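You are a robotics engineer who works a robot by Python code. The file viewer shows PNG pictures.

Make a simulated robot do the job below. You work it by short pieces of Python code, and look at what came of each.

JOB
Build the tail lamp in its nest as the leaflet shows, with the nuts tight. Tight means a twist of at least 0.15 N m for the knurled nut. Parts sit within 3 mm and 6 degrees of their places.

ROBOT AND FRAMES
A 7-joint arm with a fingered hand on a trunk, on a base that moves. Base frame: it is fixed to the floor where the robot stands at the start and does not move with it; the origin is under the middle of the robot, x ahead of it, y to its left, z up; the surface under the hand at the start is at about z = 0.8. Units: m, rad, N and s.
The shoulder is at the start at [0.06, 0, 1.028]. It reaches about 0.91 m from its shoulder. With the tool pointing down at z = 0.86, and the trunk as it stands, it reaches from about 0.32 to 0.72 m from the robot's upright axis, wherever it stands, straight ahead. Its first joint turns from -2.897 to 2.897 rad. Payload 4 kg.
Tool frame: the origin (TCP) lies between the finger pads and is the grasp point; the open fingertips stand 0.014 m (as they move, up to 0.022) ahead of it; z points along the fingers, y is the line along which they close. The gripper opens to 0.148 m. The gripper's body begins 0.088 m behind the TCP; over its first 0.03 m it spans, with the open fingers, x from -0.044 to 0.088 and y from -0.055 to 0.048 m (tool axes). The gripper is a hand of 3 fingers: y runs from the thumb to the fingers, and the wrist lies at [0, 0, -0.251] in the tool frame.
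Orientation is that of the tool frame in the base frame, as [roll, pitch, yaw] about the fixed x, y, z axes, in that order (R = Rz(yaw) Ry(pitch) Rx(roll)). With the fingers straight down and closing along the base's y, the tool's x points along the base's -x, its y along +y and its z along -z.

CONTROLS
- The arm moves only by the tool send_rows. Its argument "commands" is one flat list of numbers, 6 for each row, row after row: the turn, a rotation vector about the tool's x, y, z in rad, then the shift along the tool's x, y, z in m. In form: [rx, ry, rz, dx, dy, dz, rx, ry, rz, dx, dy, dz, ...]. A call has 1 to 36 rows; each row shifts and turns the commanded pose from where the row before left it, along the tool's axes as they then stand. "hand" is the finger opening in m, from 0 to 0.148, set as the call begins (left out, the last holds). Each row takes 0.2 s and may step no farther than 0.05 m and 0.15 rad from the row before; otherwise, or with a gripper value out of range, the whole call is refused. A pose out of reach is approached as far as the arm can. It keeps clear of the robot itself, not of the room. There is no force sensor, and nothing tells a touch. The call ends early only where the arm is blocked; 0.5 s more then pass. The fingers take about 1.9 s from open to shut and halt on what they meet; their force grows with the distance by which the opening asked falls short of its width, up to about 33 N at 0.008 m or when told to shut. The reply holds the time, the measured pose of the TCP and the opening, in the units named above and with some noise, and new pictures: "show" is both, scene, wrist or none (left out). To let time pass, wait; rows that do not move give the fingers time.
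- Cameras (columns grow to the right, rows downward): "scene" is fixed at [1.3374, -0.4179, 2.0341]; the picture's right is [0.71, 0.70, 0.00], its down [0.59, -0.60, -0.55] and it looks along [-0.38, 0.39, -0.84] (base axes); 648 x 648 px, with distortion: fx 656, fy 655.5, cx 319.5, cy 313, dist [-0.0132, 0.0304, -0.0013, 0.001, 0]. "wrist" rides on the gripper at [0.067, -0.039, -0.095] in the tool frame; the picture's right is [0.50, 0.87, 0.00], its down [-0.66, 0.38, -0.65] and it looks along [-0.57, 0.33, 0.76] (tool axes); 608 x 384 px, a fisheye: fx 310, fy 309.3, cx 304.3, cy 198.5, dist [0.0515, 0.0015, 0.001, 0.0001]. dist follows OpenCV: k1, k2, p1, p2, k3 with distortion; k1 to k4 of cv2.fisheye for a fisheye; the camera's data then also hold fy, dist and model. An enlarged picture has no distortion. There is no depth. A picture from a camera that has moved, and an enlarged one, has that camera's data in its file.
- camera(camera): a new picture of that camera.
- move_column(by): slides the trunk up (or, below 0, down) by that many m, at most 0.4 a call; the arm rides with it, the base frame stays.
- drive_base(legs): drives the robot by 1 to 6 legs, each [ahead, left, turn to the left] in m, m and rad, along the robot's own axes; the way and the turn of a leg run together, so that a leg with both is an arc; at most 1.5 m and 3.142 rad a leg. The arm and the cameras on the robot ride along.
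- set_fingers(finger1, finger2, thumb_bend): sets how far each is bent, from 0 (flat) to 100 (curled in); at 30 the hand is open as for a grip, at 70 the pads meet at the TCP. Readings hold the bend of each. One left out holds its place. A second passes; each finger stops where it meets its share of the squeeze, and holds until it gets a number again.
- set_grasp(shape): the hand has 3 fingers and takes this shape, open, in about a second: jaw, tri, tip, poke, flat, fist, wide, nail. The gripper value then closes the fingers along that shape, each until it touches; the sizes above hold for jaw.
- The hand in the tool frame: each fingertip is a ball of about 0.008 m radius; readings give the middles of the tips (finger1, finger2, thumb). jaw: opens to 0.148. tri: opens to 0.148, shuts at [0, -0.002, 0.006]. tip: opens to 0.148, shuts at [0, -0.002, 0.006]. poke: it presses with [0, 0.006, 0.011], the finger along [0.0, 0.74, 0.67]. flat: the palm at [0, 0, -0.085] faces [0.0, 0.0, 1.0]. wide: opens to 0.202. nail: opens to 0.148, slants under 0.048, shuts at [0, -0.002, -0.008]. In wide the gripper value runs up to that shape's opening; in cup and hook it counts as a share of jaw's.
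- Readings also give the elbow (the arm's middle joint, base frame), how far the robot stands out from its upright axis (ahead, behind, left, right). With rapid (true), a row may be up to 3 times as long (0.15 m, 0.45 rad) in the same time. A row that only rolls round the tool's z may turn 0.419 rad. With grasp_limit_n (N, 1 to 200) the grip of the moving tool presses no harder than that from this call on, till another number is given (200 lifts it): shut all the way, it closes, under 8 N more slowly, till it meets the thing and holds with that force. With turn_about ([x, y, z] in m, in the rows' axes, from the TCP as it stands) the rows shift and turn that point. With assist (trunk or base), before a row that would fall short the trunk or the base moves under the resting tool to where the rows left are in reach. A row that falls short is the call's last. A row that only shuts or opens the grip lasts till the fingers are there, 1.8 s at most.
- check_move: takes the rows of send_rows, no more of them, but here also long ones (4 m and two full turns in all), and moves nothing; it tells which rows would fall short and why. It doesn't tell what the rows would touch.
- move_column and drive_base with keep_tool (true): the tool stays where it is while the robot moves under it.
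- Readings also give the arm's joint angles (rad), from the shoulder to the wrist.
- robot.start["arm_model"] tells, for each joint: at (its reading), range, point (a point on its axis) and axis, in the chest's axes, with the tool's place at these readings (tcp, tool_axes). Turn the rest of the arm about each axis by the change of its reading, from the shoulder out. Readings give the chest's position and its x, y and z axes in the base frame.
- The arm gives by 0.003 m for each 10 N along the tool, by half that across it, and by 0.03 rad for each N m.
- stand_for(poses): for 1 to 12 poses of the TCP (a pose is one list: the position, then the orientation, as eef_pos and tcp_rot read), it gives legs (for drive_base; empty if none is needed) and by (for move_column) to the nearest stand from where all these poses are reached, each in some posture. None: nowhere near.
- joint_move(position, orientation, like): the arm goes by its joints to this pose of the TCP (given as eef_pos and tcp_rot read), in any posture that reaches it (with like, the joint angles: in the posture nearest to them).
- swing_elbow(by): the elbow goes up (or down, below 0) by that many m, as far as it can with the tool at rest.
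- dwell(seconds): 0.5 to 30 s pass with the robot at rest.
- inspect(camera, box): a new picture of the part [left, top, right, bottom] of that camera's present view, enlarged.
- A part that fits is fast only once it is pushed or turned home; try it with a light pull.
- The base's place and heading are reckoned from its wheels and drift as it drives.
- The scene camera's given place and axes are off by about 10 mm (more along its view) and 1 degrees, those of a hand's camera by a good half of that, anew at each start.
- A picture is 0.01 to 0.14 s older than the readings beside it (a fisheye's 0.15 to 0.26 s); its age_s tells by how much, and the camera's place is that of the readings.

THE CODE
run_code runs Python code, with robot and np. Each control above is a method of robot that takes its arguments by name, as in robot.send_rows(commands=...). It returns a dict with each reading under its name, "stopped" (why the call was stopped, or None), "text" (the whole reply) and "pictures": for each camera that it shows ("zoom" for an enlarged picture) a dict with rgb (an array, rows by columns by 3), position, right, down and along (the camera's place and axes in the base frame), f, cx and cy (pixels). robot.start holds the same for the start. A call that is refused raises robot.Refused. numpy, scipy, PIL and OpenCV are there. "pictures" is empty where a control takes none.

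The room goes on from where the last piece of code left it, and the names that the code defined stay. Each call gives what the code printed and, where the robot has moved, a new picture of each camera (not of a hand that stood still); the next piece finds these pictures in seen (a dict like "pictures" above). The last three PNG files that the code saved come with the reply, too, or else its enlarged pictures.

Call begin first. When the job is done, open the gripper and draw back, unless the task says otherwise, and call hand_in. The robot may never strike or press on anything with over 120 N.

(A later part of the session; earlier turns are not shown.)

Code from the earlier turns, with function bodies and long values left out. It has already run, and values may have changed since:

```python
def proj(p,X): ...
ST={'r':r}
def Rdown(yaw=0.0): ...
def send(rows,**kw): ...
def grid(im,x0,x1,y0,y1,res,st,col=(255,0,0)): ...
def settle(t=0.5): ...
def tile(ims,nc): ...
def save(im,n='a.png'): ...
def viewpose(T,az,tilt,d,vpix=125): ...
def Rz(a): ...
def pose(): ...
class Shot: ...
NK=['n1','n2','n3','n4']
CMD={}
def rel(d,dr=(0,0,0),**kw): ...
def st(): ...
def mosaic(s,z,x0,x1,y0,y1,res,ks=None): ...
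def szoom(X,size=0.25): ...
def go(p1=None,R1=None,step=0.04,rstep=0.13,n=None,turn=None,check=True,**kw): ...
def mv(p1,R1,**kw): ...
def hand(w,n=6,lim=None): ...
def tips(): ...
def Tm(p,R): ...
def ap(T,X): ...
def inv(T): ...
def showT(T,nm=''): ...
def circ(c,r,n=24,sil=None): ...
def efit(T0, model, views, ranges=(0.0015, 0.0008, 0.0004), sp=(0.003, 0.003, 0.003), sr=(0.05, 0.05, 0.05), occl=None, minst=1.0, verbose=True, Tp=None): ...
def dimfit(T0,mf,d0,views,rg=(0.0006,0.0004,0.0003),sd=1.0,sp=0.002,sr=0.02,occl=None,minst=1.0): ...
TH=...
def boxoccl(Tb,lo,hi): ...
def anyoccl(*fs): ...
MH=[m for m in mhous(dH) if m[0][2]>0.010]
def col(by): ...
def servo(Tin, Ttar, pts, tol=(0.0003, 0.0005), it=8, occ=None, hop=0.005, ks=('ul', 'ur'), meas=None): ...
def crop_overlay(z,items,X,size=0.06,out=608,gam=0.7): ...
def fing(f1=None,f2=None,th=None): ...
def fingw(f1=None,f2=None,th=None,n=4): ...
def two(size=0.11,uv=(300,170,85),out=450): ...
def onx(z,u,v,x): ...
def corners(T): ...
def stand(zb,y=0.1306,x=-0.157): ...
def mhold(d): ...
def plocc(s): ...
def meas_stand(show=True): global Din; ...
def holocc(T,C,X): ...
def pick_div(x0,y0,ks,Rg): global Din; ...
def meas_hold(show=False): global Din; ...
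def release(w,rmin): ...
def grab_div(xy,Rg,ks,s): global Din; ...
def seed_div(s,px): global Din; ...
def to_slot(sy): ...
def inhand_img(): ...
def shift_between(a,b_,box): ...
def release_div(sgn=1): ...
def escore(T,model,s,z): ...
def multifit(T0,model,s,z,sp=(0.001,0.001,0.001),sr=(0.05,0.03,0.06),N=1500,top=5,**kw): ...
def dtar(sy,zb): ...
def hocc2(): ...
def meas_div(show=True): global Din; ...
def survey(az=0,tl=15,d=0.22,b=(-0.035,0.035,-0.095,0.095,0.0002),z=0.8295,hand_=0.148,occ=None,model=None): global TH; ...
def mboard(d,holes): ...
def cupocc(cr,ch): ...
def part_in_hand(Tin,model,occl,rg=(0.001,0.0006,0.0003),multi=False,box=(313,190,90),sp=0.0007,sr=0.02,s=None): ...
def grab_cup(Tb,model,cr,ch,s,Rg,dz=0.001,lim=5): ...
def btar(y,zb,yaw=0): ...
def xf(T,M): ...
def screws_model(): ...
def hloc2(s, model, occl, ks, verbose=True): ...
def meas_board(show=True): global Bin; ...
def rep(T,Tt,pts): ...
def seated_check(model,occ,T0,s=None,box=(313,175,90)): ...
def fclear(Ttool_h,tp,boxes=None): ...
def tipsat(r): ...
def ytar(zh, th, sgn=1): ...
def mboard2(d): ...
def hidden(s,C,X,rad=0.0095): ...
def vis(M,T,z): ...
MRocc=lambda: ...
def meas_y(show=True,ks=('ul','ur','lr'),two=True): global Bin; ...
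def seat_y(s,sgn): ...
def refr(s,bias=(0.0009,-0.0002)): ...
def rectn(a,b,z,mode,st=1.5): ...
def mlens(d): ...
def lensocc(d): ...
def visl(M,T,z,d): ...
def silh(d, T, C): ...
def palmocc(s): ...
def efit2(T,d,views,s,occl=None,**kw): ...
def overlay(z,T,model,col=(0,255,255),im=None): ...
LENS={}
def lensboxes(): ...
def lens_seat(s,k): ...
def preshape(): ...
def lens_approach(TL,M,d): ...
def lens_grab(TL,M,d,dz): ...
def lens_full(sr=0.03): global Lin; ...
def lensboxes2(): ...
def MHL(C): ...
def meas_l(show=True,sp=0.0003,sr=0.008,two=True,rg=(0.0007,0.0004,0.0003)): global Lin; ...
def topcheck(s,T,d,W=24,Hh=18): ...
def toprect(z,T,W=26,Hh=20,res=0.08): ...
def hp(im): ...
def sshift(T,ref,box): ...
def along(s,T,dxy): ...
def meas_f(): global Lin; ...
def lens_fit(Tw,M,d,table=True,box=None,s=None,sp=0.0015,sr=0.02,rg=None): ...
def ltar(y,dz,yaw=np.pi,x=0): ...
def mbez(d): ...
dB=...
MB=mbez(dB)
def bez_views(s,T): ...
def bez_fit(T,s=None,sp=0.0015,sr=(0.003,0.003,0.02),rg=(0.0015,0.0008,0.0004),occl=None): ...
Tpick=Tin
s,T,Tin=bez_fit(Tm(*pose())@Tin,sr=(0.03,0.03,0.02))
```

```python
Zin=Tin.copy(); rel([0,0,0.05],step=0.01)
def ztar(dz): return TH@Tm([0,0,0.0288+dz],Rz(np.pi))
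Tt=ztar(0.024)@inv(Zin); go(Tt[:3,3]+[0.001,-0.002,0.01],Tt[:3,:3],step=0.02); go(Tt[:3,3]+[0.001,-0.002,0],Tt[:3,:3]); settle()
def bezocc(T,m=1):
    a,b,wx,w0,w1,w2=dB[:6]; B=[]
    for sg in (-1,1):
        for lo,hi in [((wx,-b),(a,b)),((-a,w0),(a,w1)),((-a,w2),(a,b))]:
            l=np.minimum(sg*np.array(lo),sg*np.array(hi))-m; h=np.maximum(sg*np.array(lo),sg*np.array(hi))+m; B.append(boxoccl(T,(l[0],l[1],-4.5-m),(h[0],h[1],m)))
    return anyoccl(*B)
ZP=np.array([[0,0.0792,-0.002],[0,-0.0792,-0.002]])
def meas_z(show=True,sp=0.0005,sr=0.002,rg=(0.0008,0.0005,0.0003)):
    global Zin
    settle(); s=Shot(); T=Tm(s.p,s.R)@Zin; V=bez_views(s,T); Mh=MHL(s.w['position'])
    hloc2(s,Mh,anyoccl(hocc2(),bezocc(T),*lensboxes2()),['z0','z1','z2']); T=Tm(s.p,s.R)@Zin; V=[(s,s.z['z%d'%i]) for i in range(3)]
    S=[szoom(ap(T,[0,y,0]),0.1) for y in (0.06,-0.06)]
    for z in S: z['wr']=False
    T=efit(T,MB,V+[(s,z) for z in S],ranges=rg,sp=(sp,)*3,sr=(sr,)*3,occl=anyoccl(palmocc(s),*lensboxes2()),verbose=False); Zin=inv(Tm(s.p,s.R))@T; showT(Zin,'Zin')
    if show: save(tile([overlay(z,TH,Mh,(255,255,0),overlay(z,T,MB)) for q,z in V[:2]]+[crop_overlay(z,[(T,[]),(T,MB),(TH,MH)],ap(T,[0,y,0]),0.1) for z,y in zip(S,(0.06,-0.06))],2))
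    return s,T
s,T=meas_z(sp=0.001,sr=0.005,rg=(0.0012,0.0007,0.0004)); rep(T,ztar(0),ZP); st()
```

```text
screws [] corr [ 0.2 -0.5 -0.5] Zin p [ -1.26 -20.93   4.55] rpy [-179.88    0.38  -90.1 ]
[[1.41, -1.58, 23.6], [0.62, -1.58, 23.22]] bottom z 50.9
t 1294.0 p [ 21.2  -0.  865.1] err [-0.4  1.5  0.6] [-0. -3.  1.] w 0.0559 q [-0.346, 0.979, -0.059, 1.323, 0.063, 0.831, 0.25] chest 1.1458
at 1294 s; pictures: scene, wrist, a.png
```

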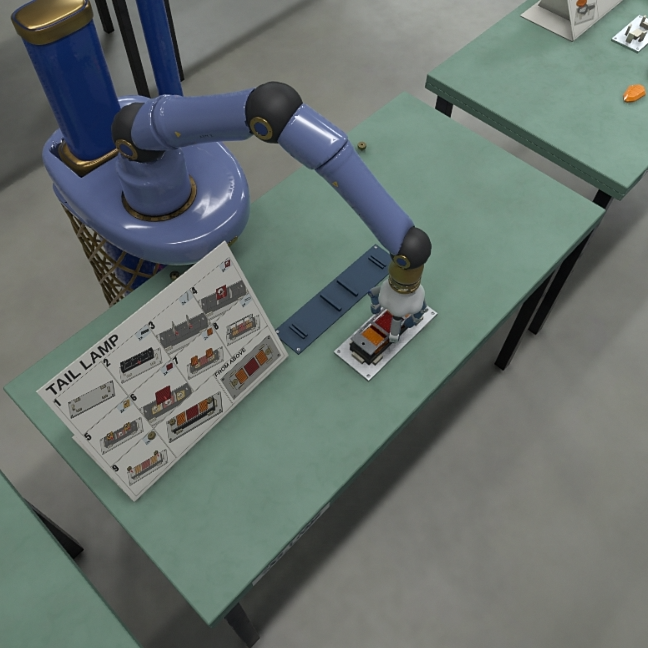

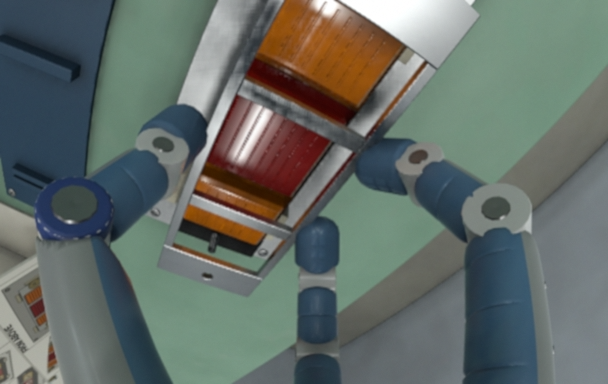

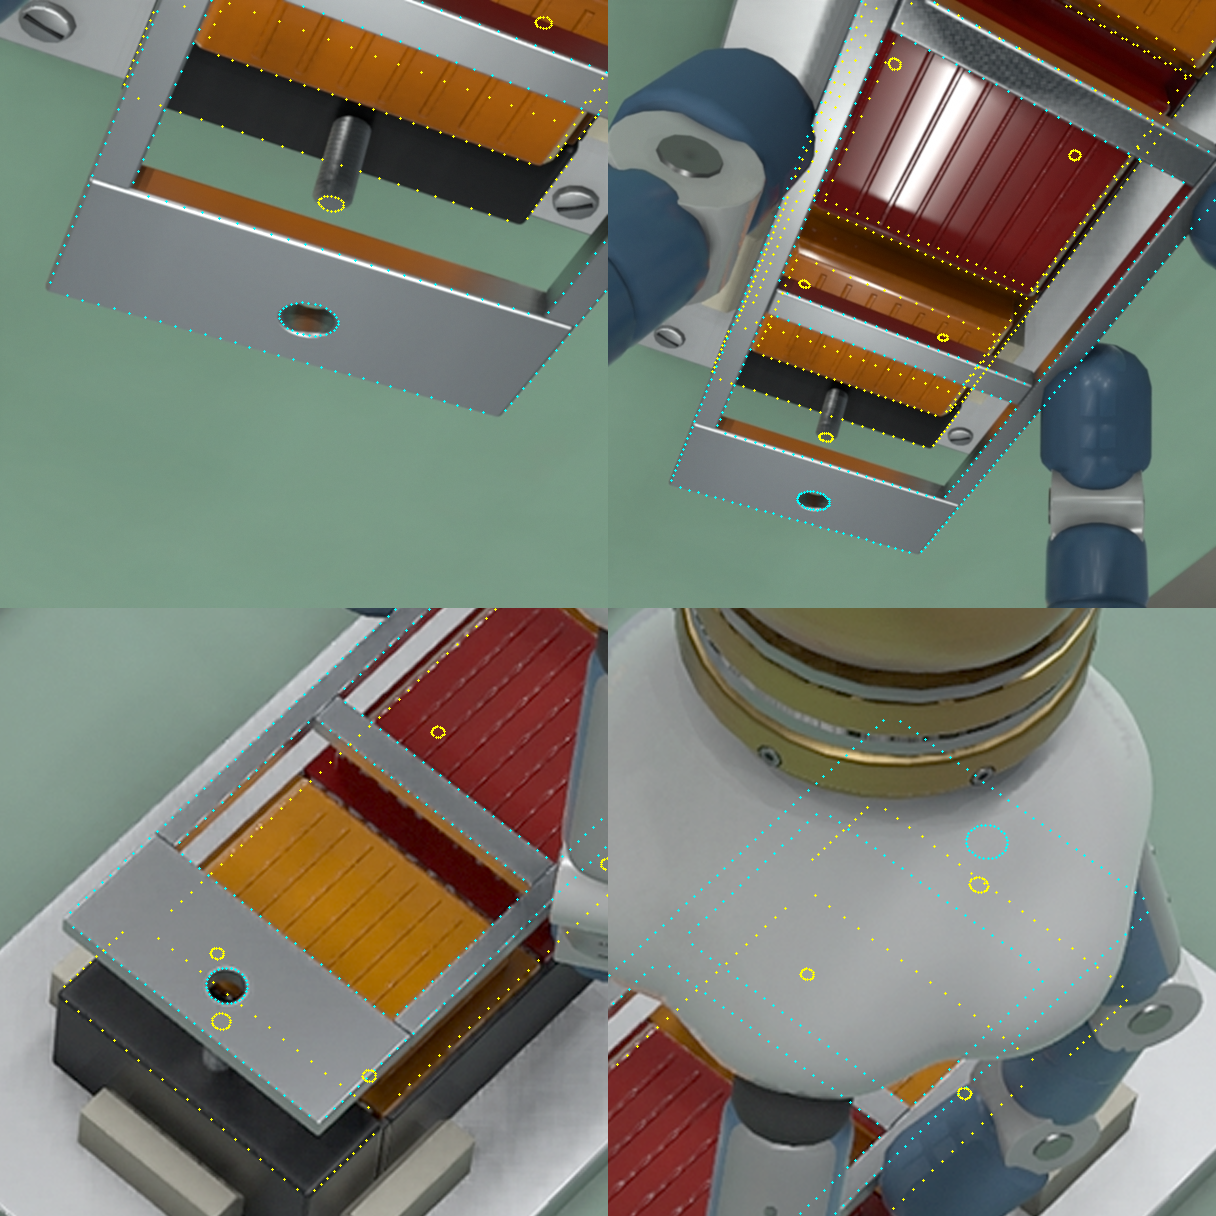

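```python
col(-0.004); Ttar=ztar(0.0158); T=Tm([0,0,-0.004],np.eye(3))@T; D=Ttar@inv(T)@Tm(CMD['p'],CMD['R']); go(D[:3,3],D[:3,:3],step=0.004)
s,T,ok=servo(Zin,Ttar,ZP,tol=(0.0003,0.00035),meas=meas_z,hop=0.004,it=10); print(ok); st()
```

```text
screws [] corr [ 0.9 -0.4 -0.6] Zin p [ -1.27 -20.92   4.57] rpy [-179.88    0.35  -90.15]
0 e [[-0.25, -0.59, -0.6], [0.56, -0.59, -0.03]] [ 0.2  0.1 -0.3]
  screws [] corr [ 0.9 -0.9 -0.8] Zin p [ -1.31 -20.93   4.61] rpy [-179.89    0.33  -90.15]
1 e [[0.73, -0.1, 0.73], [0.05, -0.1, 0.26]] [-0.2 -0.3  0.2]
  screws [] corr [ 0.2 -0.7 -0.5] Zin p [ -1.23 -20.95   4.53] rpy [-179.9     0.32  -90.16]
2 e [[0.14, -0.11, -0.81], [-0.54, -0.11, -0.33]] [ 0.2 -0.   0.2]
  screws [] corr [ 0.9  0.6 -1.1] Zin p [ -1.31 -20.94   4.59] rpy [-179.91    0.3   -90.16]
3 e [[0.67, 0.18, 0.03], [-0.07, 0.17, 0.52]] [ 0.2 -0.   0.3]
  screws [] corr [ 0.4 -1.  -0.3] Zin p [ -1.36 -20.92   4.67] rpy [-179.9     0.27  -90.15]
4 e [[-1.17, 0.72, -0.26], [-0.45, 0.71, 0.32]] [ 0.2 -0.  -0.3]
  screws [] corr [ 1.3 -0.7 -0.9] Zin p [ -1.28 -20.95   4.58] rpy [-179.9     0.26  -90.16]
5 e [[-0.38, 0.52, -0.41], [0.29, 0.52, 0.1]] [ 0.2 -0.1 -0.2]
  screws [] corr [ 0.  -0.2 -0.7] Zin p [ -1.24 -20.96   4.55] rpy [-179.91    0.24  -90.17]
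6 e [[-0.55, -0.2, -0.12], [0.15, -0.2, -0.8]] [-0.2 -0.1 -0.3]
  screws [] corr [ 0.2 -0.7 -0.1] Zin p [ -1.33 -20.95   4.62] rpy [-179.91    0.22  -90.16]
7 e [[-0.07, 0.2, 0.28], [0.6, 0.19, -0.43]] [-0.3 -0.1 -0.2]
  screws [] corr [ 1.2 -0.3 -0.6] Zin p [ -1.42 -20.91   4.76] rpy [-179.9     0.19  -90.16]
8 e [[0.65, -0.04, 0.02], [-0.13, -0.05, -0.58]] [-0.2 -0.1  0.3]
  screws [] corr [ 0.6 -0.5  0.1] Zin p [ -1.3  -20.95   4.63] rpy [-179.9     0.18  -90.16]
9 e [[0.43, -0.44, 0.2], [-0.35, -0.44, -0.48]] [-0.2 -0.2  0.3]
False
t 1315.0 p [ 19.8   1.2 856.4] err [-0.7  1.  -0.8] [-1. -3.  3.] w 0.0559 q [-0.347, 0.997, -0.059, 1.316, 0.061, 0.827, 0.253] chest 1.1458
at 1315 s; pictures: scene, wrist, a.png
```

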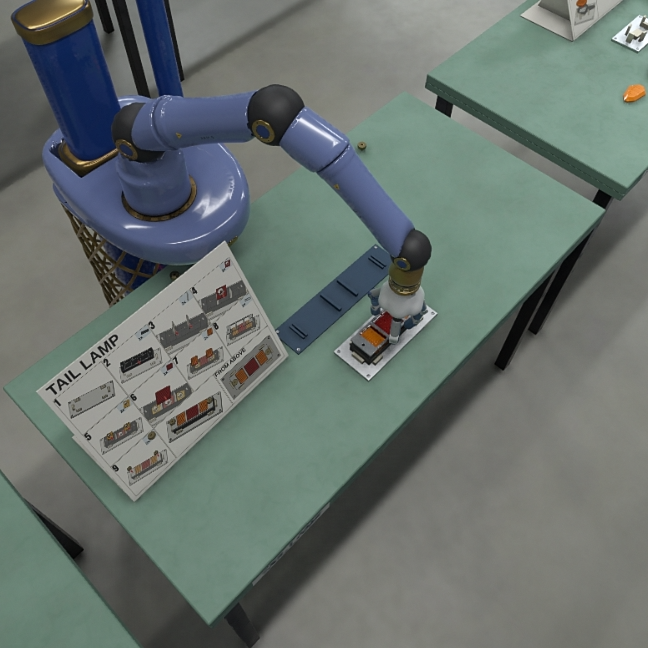

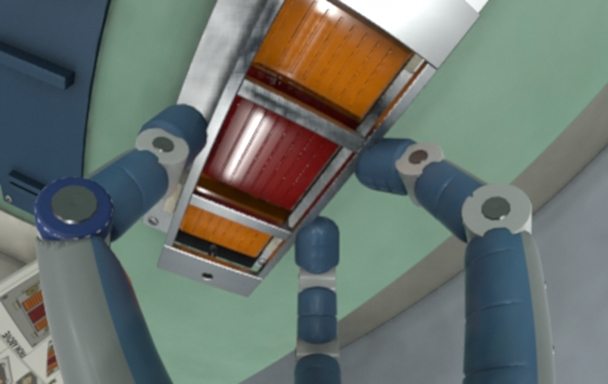

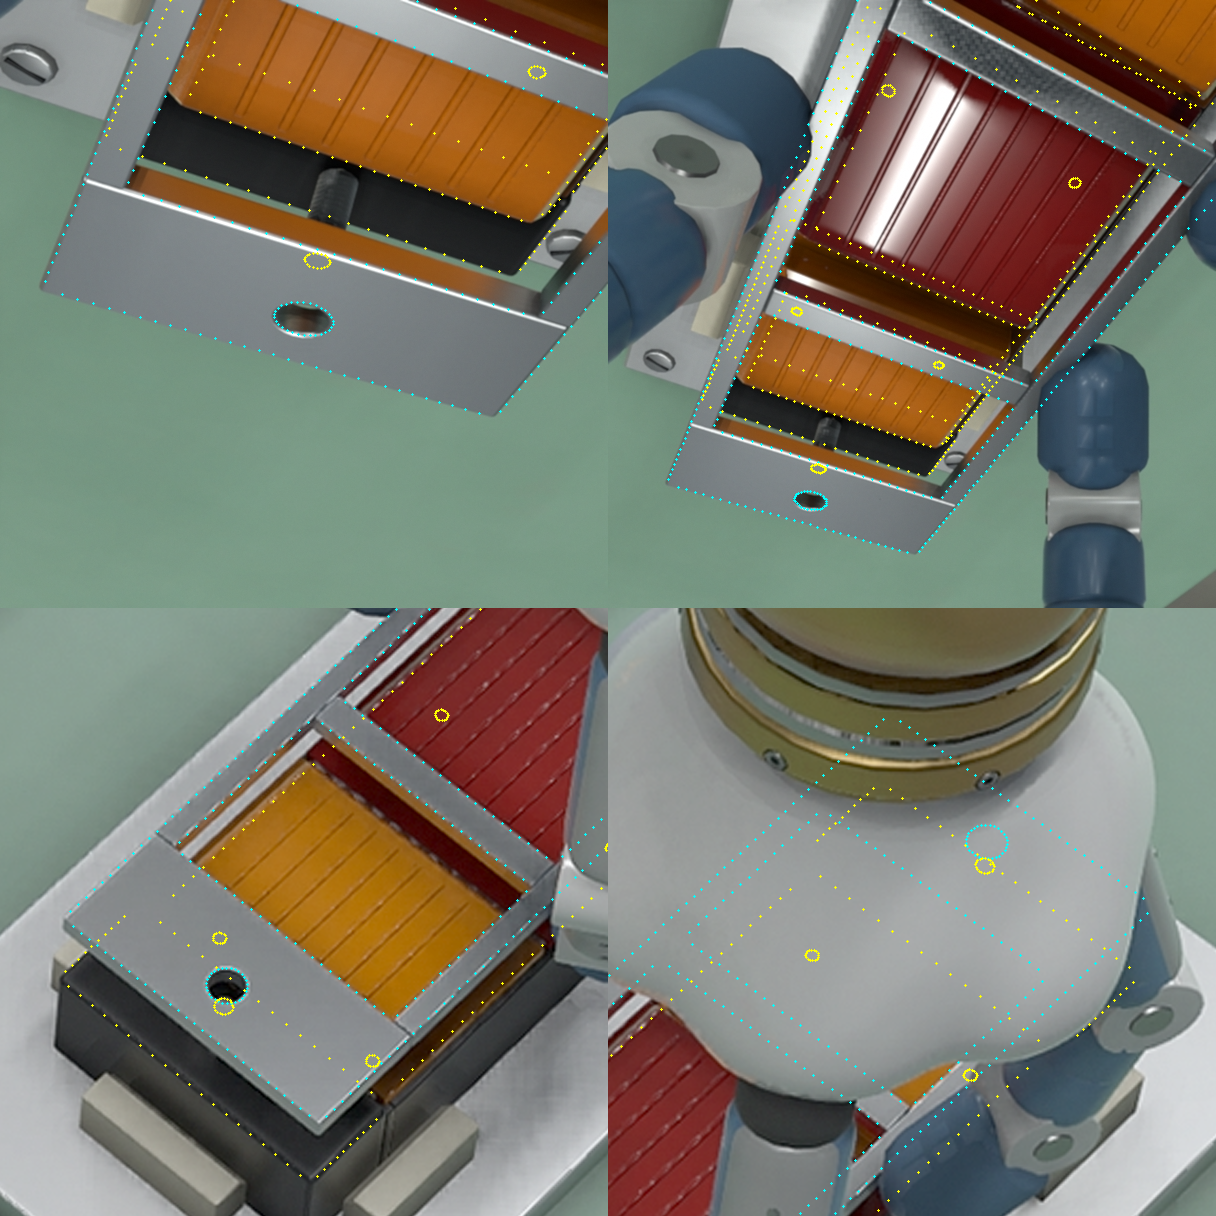

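```python
T0=ztar(0)
for dz in [0.005,0.004,0.003]:
    col(-dz); s,T=meas_z(sr=0.005); rep(T,T0,ZP)
    if abs((ap(T,ZP)-ap(T0,ZP))[:,2].ptp() if hasattr(np.ndarray,'ptp') and False else np.ptp((ap(T,ZP)-ap(T0,ZP))[:,2]))>0.0018: break
st()
```

```text
screws [] corr [ 0.4 -0.7 -0.2] Zin p [ -1.28 -20.96   4.6 ] rpy [-179.91    0.18  -90.16]
[[0.67, -0.32, 11.31], [-0.1, -0.32, 10.8]] bottom z 38.6
  screws [] corr [ 0.9 -0.3 -0.6] Zin p [ -1.34 -20.98   4.68] rpy [-180.      0.09  -90.15]
[[0.27, -0.58, 6.86], [-0.44, -0.59, 6.15]] bottom z 34.0
  screws [] corr [ 0.5  0.1 -0.7] Zin p [ -1.44 -21.03   4.72] rpy [-179.88    0.02  -90.08]
[[0.35, -0.2, 3.9], [-0.43, -0.2, 3.32]] bottom z 31.1
t 1320.0 p [ 19.4   1.1 845.4] err [-1.1  0.9  0.2] [-1. -3.  3.] w 0.0559 q [-0.347, 0.991, -0.059, 1.318, 0.063, 0.829, 0.253] chest 1.1331
at 1320 s; pictures: scene, wrist, a.png
```

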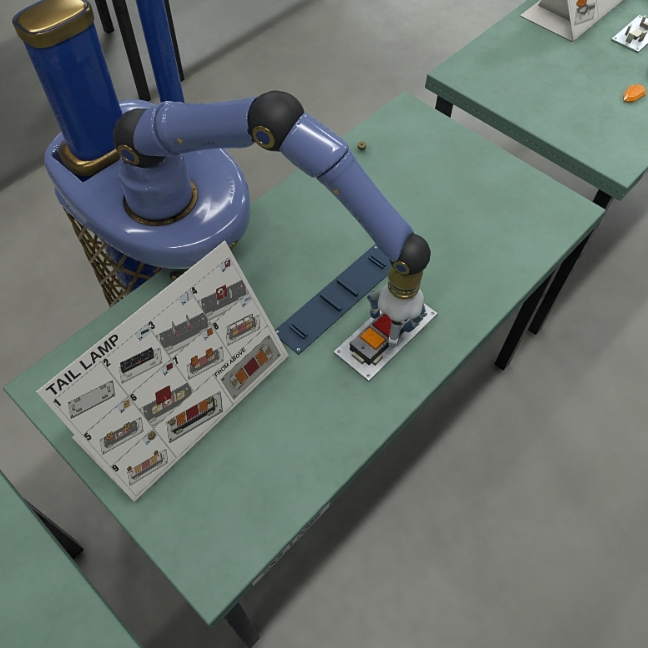

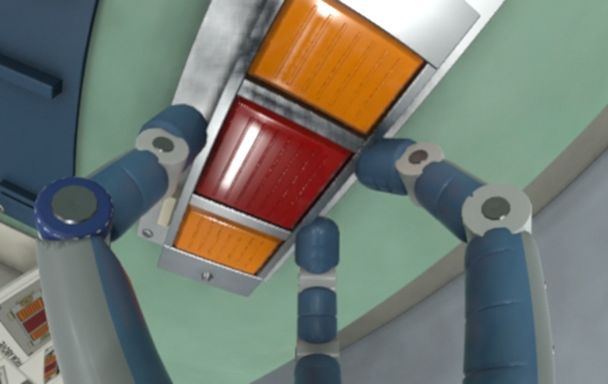

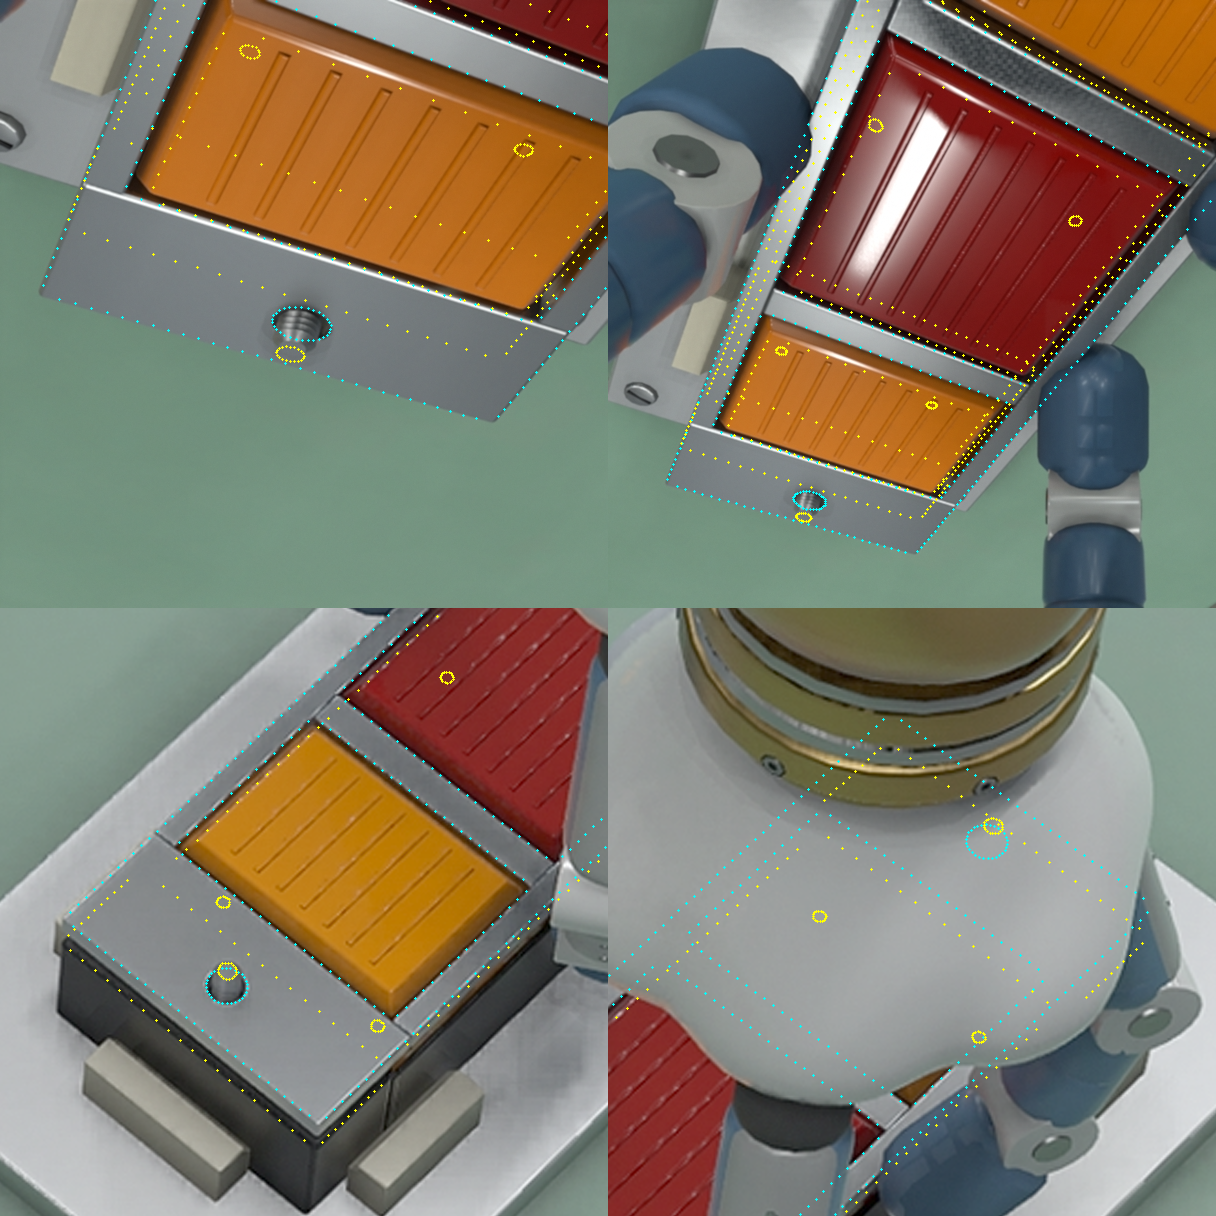

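```python
col(-0.003); s,T=meas_z(sr=0.005,show=False); rep(T,T0,ZP)
fingw(th=42); fingw(th=39); rel([0.0035,0,0.0005]); tips()
s,T=Shot(),None
rel([0,0,0.008],step=0.002); save(szoom([0,0,0.83],0.22)['rgb'])
```

```text
screws [] corr [0.2 0.  0.6] Zin p [ -2.17 -20.72   5.17] rpy [-179.95   -0.12  -90.11]
[[0.34, -0.33, 1.35], [0.07, -0.33, 0.91]] bottom z 28.6
[62.0, 62.0, 43.0] [[21.5, 12.4, 6.8], [-21.2, 11.2, 6.2], [-0.4, -61.5, 6.0]]
[62.0, 62.0, 41.0] [[21.5, 12.4, 6.8], [-21.2, 11.2, 6.2], [-0.2, -68.0, 6.9]]
w 0.0658 [62.0, 62.0, 41.0] r [21.8 21.8 68. ] z [5.9 6.6 6.9]
at 1330 s; pictures: scene, wrist, a.png
```

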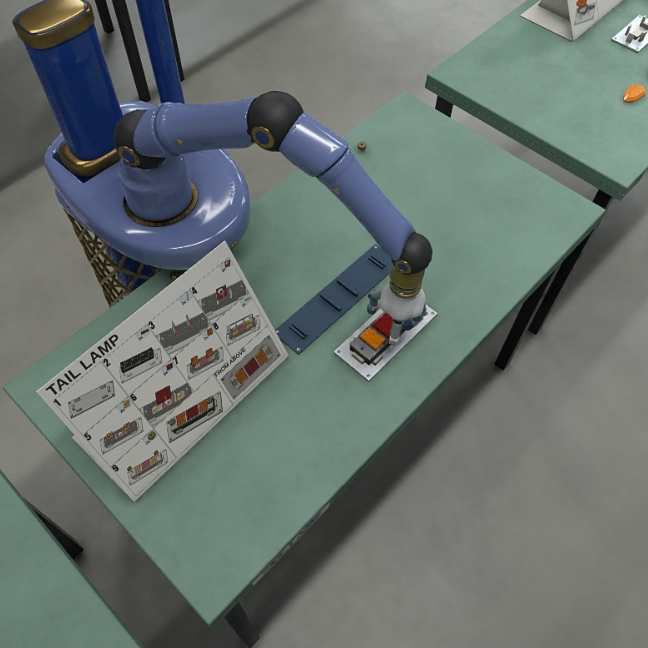

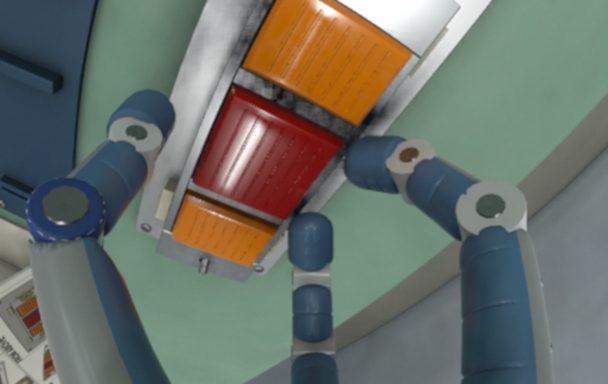

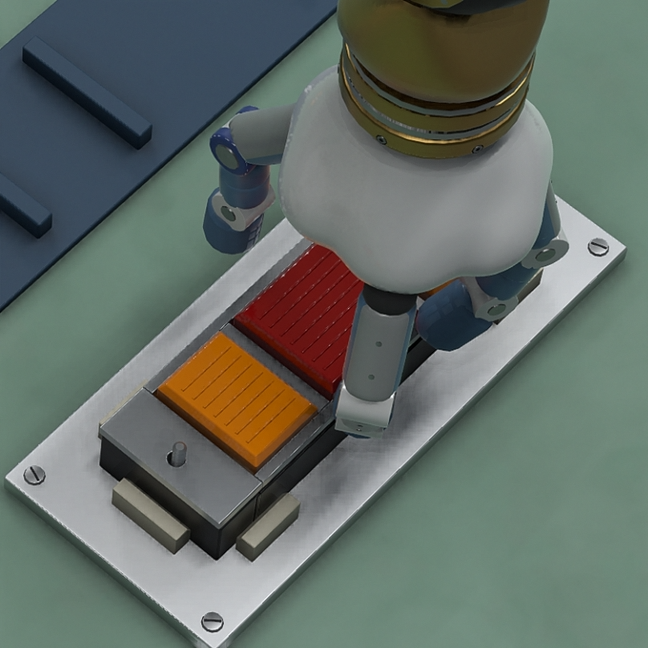

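```python
rel([0,0,0.045]); col(1.1515-ST['r']['chest position'][2])
mv(*viewpose((0,0,0.815),0,15,0.22,vpix=120),hand=0.148); settle(); s=Shot().locate(NK)
for i,y in enumerate([-0.065,0,0.065]): s.zoom('h%d'%i,[0,y,0.836],0.08)
S=[szoom([0,y,0.836],0.1) for y in (-0.06,0.06)]
for z in S: z['wr']=False
V=[(s,s.z['h%d'%i]) for i in range(3)]
TZ=efit(ztar(0),MB,V+[(s,z) for z in S],ranges=(0.0012,0.0007,0.0004),sp=(0.001,)*3,sr=(0.01,)*3,occl=anyoccl(palmocc(s),*lensboxes2())); showT(TZ,'bezel N'); showT(inv(TH)@TZ,'in housing')
b=(-0.035,0.035,-0.095,0.095,0.0002); save(grid(mosaic(s,TZ[2,3],*b),*b,0.01))
save(tile([overlay(z,TH,MH,(255,255,0),overlay(z,TZ,MB)) for z in [V[0][1],V[2][1]]],2),'b.png')
```

```text
loc ['n1', 'n2', 'n3', 'n4'] rms 0.04 corr [ 1.   0.   0.2 -0.5  0.5  0.5]
efit n 1346 med 0.047 sd [0.03 0.03 0.07 1.11 2.55 0.52]
bezel N p [ -1.06  -1.08 836.04] rpy [  -0.04    0.28 -179.85]
in housing p [-0.54 -0.67 28.55] rpy [  -0.04    0.29 -179.85]
at 1335 s; pictures: scene, wrist, a.png, b.png
```

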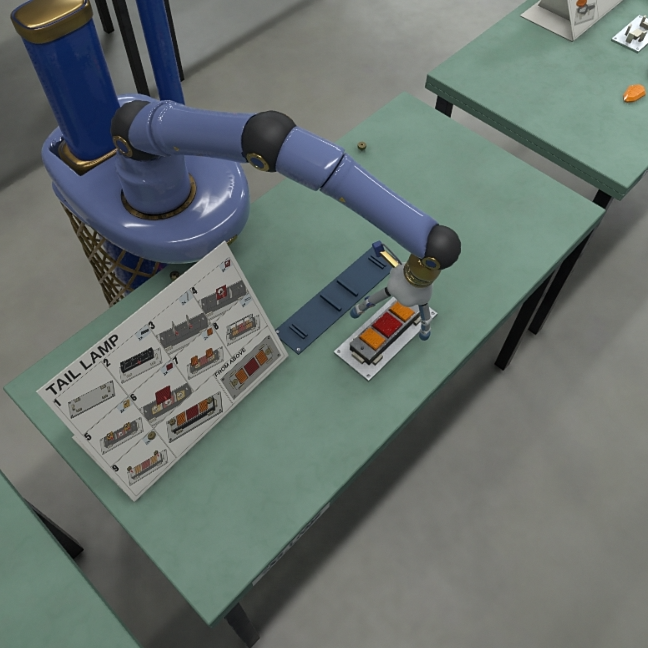

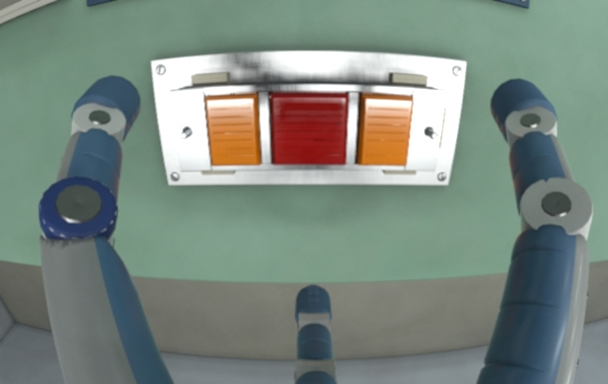

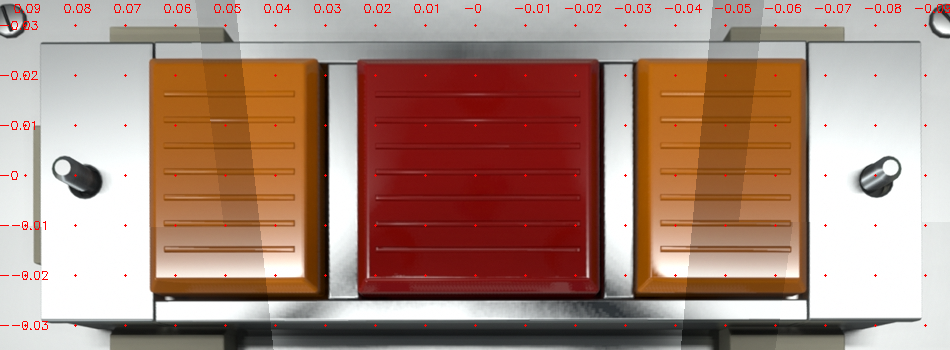

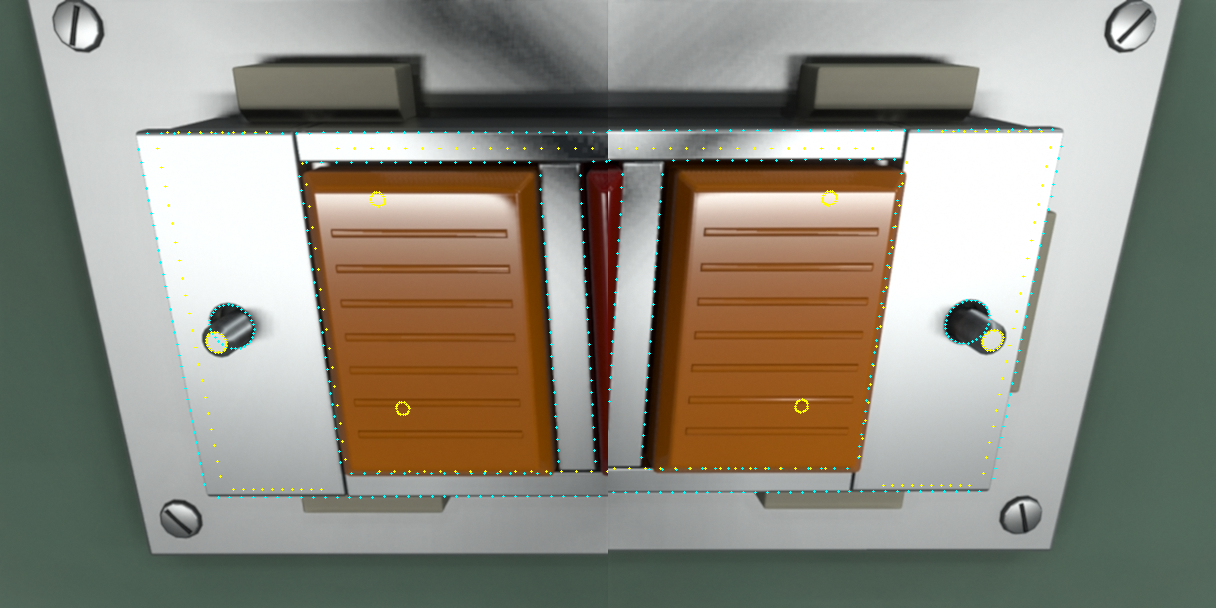

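```python
rel([-0.02,0.02,0.03],hand=0.06)
N2=np.array([-0.4189,0.3878,0.8145])
mv(np.array([-0.25,0.22,0.94]),Rdown(np.radians(-30))); mv(N2+[0,0,0.09],Rdown(np.radians(-10))); go(N2+[0,0,0.03],Rdown(np.radians(-10))); settle(); st()
s=Shot(); s.zoom('b',N2-[0,0,0.005],0.04); z2=szoom(N2-[0,0,0.005],0.05)
def mnut(d):
    R,h,rh,rc,hc=d; return circ((0,0,0),R,60)+circ((0,0,0),rh,30)+circ((0,0,-h),R,60,sil=1)
dN=np.array([11.1,9,3,6,6]); TN=Tm(N2,np.eye(3))
save(tile([overlay(s.z['b'],TN,vis(mnut(dN),TN,s.z['b'])),crop_overlay(z2,[],N2-[0,0,0.005],0.05)],2))
```

```text
t 1341.6 p [-419.4  387.4  844.2] err [-0.5 -0.4 -0.3] [ 1. -1. -1.] w 0.0601 q [-1.25, 1.028, 0.251, 1.346, -0.3, 0.801, 0.178] chest 1.1515
at 1342 s; pictures: scene, wrist, a.png
```

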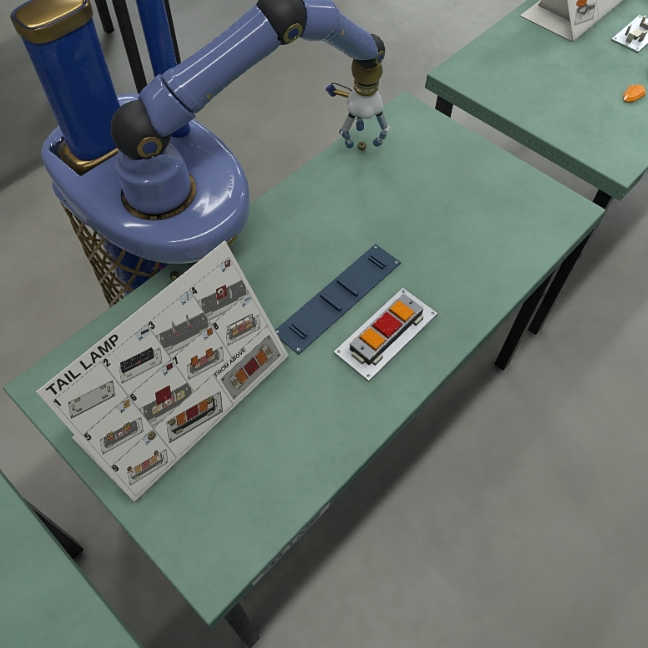

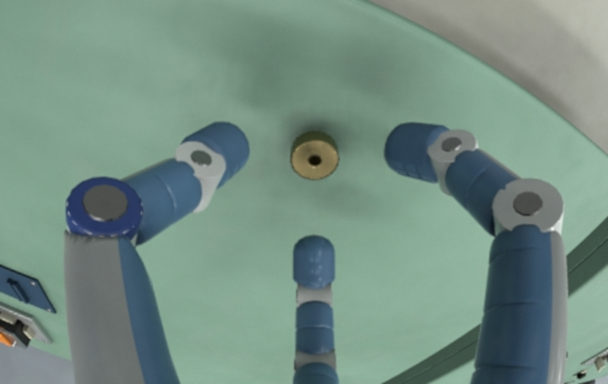

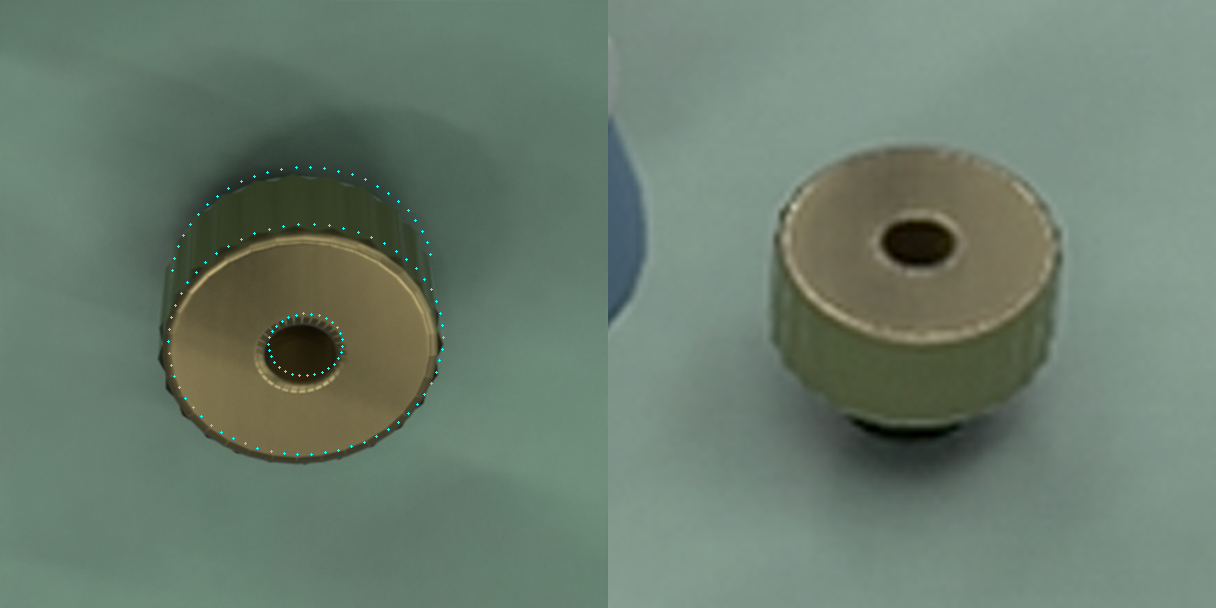

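```python
def mnut(d):
    R,h,rh,rc,Rt=d; return circ((0,0,0),Rt,60)+circ((0,0,0),rc,36)+circ((0,0,-h),R,60,sil=1)+circ((0,0,-0.5),R,60,sil=-1)
dN=np.array([11.3,8.7,3,3.65,10.65])
TN=multifit(TN,mnut(dN),s,s.z['b'],sp=(0.001,0.001,0.0002),sr=(0.001,0.001,0.001),N=500); showT(TN,'nut')
TN,dN=dimfit(TN,mnut,dN,[(s,s.z['b'])],sd=0.3,sp=np.array([0.001,0.001,0.0002]),sr=0.002); MN=mnut(dN); showT(TN,'nut')
def nut_fit(T,s=None,sp=(0.001,0.001,0.0003),sr=0.002,N=500):
    s=s or Shot(); s.zoom('b',T[:3,3]-[0,0,0.003],0.045); z=s.z['b']
    T=multifit(T,MN,s,z,sp=sp,sr=(sr,sr,0.001),N=N,top=3); Tin=inv(Tm(s.p,s.R))@T; showT(Tin,'nut in tool'); return s,z,T,Tin
def nut_pick(TN,s,lim=8):
    rel(TN[:3,3]+[0,0,0.014]-s.p,step=0.008,hand=0.038); send([[0]*6]*3)
    s,z,TN,Tin=nut_fit(TN); rel(TN[:3,3]+[0,0,0.0022]-s.p,step=0.004); settle()
    s,z,TN,Tin=nut_fit(TN); return s,z,TN,Tin
s,z,TN,Tin=nut_pick(TN,s); st(); save(overlay(z,TN,vis(MN,TN,z)))
```

```text
scores [6.03, 5.95, 5.94, 5.94, 5.93]
nut p [-417.97  387.61  814.83] rpy [ 0.01 -0.01 -0.  ]
dimfit n 153 d [11.4   8.79  3.    3.69 11.1 ] sd [0.04 0.12 0.3  0.03 0.03]
nut p [-418.04  387.68  814.86] rpy [-0.02 -0.02 -0.  ]
scores [6.95, 6.95, 6.95]
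nut in tool p [-0.74 -0.44 14.19] rpy [179.84  -0.02 170.07]
scores [6.37, 6.37, 6.37]
nut in tool p [ 0.75 -0.42  1.69] rpy [179.9    0.04 170.06]
t 1346.6 p [-418.2  389.1  816.1] err [-1.4  1.3 -0.8] [ 1. -1.  1.] w 0.0377 q [-1.253, 1.087, 0.241, 1.321, -0.309, 0.768, 0.178] chest 1.1515
at 1347 s; pictures: scene, wrist, a.png
```

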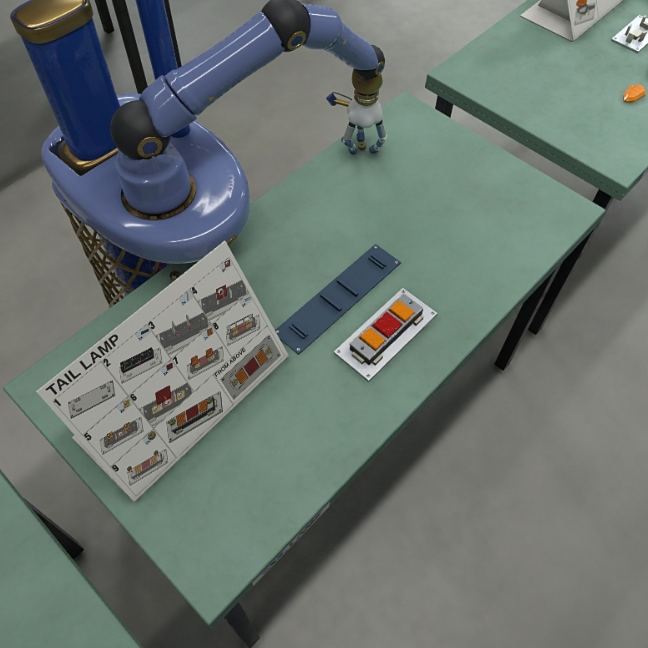

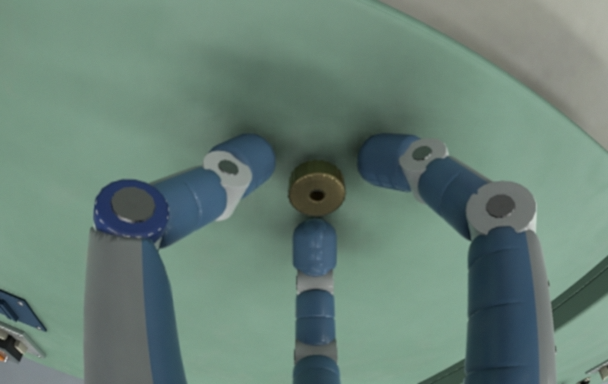

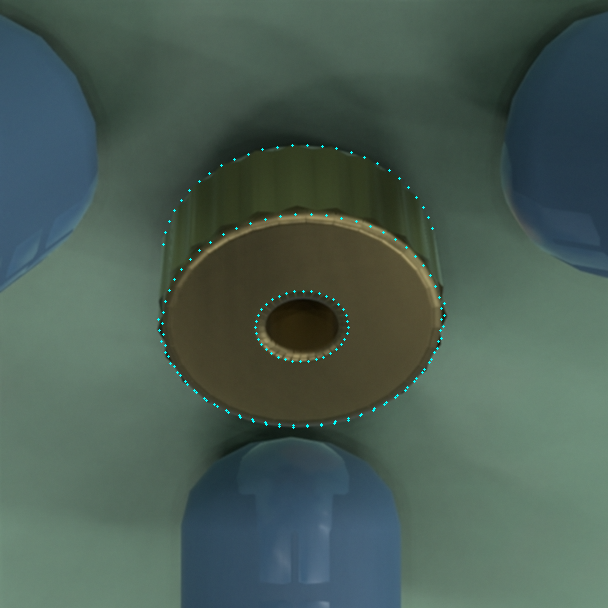

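```python
hand(0.0,8,lim=8); send([[0]*6]*3); s,z,TN,Tin=nut_fit(TN); a=overlay(z,TN,vis(MN,TN,z))
rel([0,0,0.02],step=0.006); settle(); tips(); s=Shot(); s,z,T,Nin=nut_fit(Tm(s.p,s.R)@Tin,s=s,sp=(0.0005,)*3,sr=0.02); st()
save(tile([a,overlay(z,T,vis(MN,T,z)),crop_overlay(szoom(T[:3,3],0.05),[],T[:3,3],0.06)],3))
```

```text
w 0.0169 [65.0, 66.0, 65.0] r [17.1 14.6 17.4] z [6.3 6.1 6.2]
scores [6.87, 6.87, 6.87]
nut in tool p [ 1.   -1.06  1.24] rpy [179.97   0.17 170.06]
w 0.0168 [65.0, 66.0, 65.0] r [17.1 14.6 17.4] z [6.3 6.1 6.2]
scores [6.79, 6.46, 6.46]
nut in tool p [ 0.25 -0.9   1.67] rpy [-179.56    0.52  170.07]
t 1352.5 p [-418.1  388.7  838.6] err [-1.3  0.9  1.7] [ 1. -1. -1.] w 0.0164 q [-1.25, 1.044, 0.248, 1.337, -0.302, 0.796, 0.176] chest 1.1515
at 1353 s; pictures: scene, wrist, a.png
```

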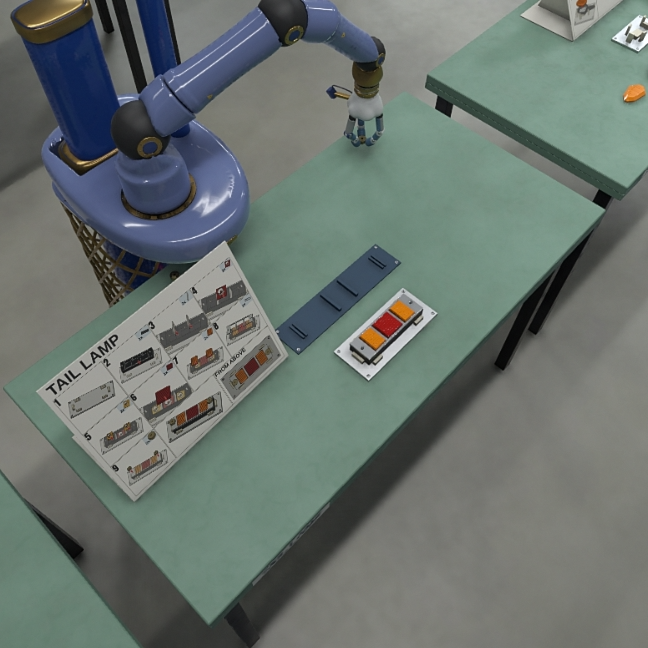

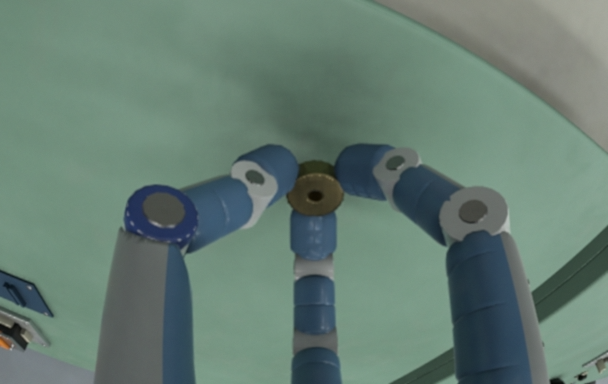

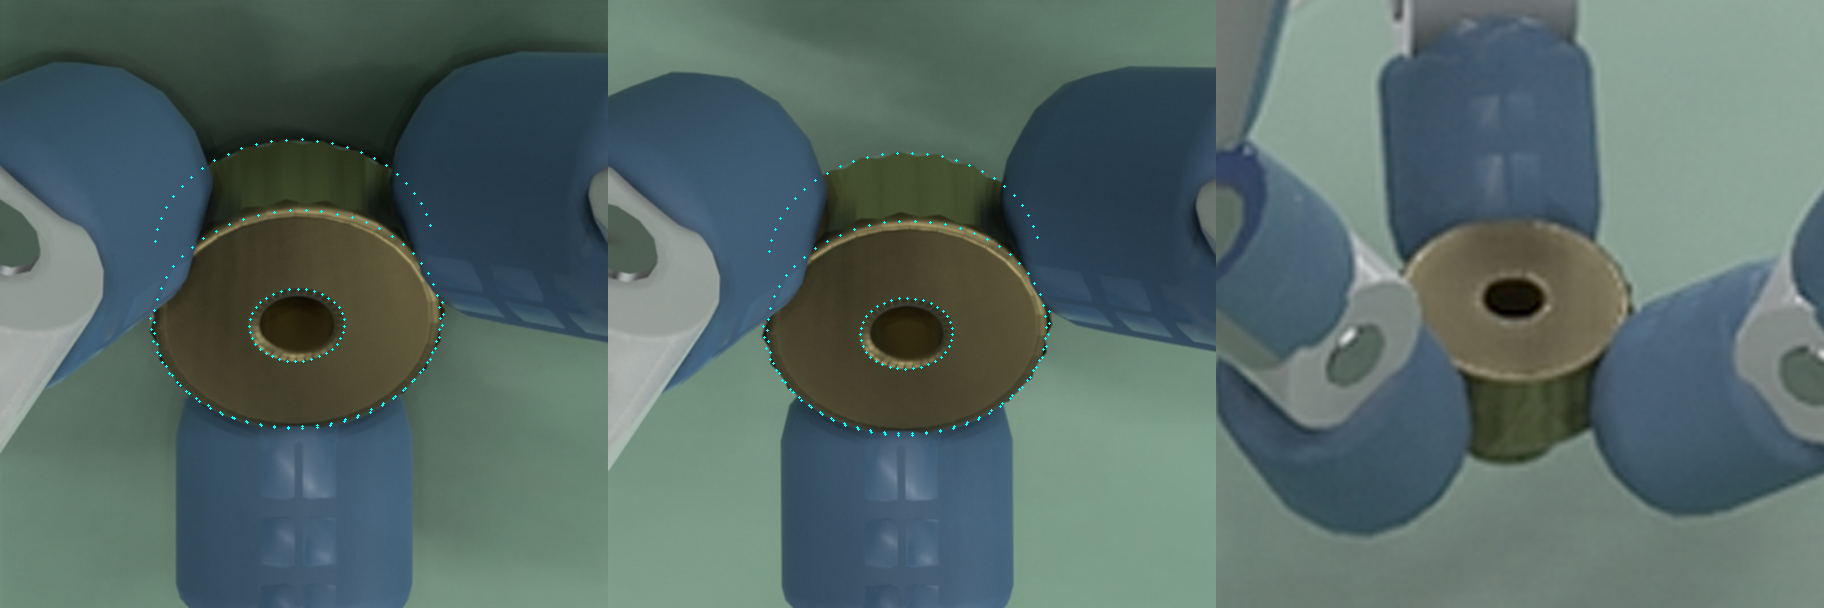

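```python
Nin=Tm(Nin[:3,3],Rdown(0).T)
rel([0,0,0.08],step=0.02); mv(np.array([-0.22,0.24,0.93]),Rdown(np.radians(-31)),step=0.03)
STUD={1:ap(TH,[0,0.0792,0.0368]),-1:ap(TH,[0,-0.0792,0.0368])}; NH=0.015
def ntool(sg,h,yaw):
    R=Rdown(np.radians(yaw)); return STUD[sg]+[0,0,NH+h]-R@Nin[:3,3],R
p,R=ntool(1,0.012,-31); go(p+[0,0,0.03],R,step=0.03); go(p,R,step=0.01); settle(); st()
def MHZ(C): return xf(inv(TH)@TZ,MB)+[m for k,(T,d) in LENS.items() for m in xf(inv(TH)@T,rectn(d[6],d[7],d[8],0)[::2])]+[m for m in MH if m[0][2]>0.03]
NUTS={}
def nutocc(T): return anyoccl(boxoccl(T,(-11,-11,-9.5),(11,11,0.5)),boxoccl(T,(-7,-7,-15.5),(7,7,0)))
def meas_n(show=True,two=True,sp=0.0005,loose=False):
    global Nin
    settle(); s=Shot(); T=Tm(s.p,s.R)@Nin; s.zoom('b',T[:3,3]-[0,0,0.003],0.045); z=s.z['b']; Mh=MHZ(0)
    ks=[]
    for k,(u,v,h) in dict(c=(313,150,75),ul=(200,75,75),ur=(410,75,75),ll=(225,290,70),lr=(400,290,70)).items():
        uv=proj(s.w,ap(TH,np.array([m[0] for m in Mh]))); 
        if ((abs(uv[:,0]-u)<h)&(abs(uv[:,1]-v)<h)).sum()>25: s.zuv(k,u,v,h); ks.append(k)
    hloc2(s,Mh,anyoccl(nutocc(T),*lensboxes2(),*[nutocc(t) for t in NUTS.values()],lambda T_,C,X:boxoccl(TZ,(-28,-88.5,-4.5),(28,88.5,-0.3))(T_,C,X)),ks)
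    T=Tm(s.p,s.R)@Nin; z2=szoom(T[:3,3],0.06); z2['wr']=False
    T=efit(T,MN,[(s,z),(s,z2)] if two else [(s,z)],ranges=(0.0015,0.0008,0.0004) if loose else (0.0006,0.0004),sp=(sp,)*3,sr=(0.003,0.003,0.0001),occl=palmocc(s) if False else None,verbose=False); Nin=inv(Tm(s.p,s.R))@T
    print('Nin',(Nin[:3,3]*1e3).round(2))
    if show: save(tile([overlay(s.z['c'] if 'c' in ks else z,TH,Mh,(255,255,0),overlay(s.z['c'] if 'c' in ks else z,T,vis(MN,T,z))),crop_overlay(z2,[(T,[]),(T,vis(MN,T,z2)),(TH,Mh)],T[:3,3]-[0,0,0.008],0.06)],2))
    return s,T
s,T=meas_n(sp=0.001,loose=True); print((T[:3,3]-STUD[1])*1e3)
```

```text
t 1360.1 p [ -1.3  81.1 873.4] err [-1.5  1.7  0.4] [ 3. -4.  3.] w 0.0181 q [-0.344, 1.009, 0.188, 1.264, -0.204, 0.885, -0.476] chest 1.1515
  screws ['n1', 'n2'] corr [ 1.4 -0.3 -0.6] Nin [ 1.32 -0.97  0.49]
[-0.90436291  1.83299433 28.00821459]
at 1361 s; pictures: scene, wrist, a.png
```

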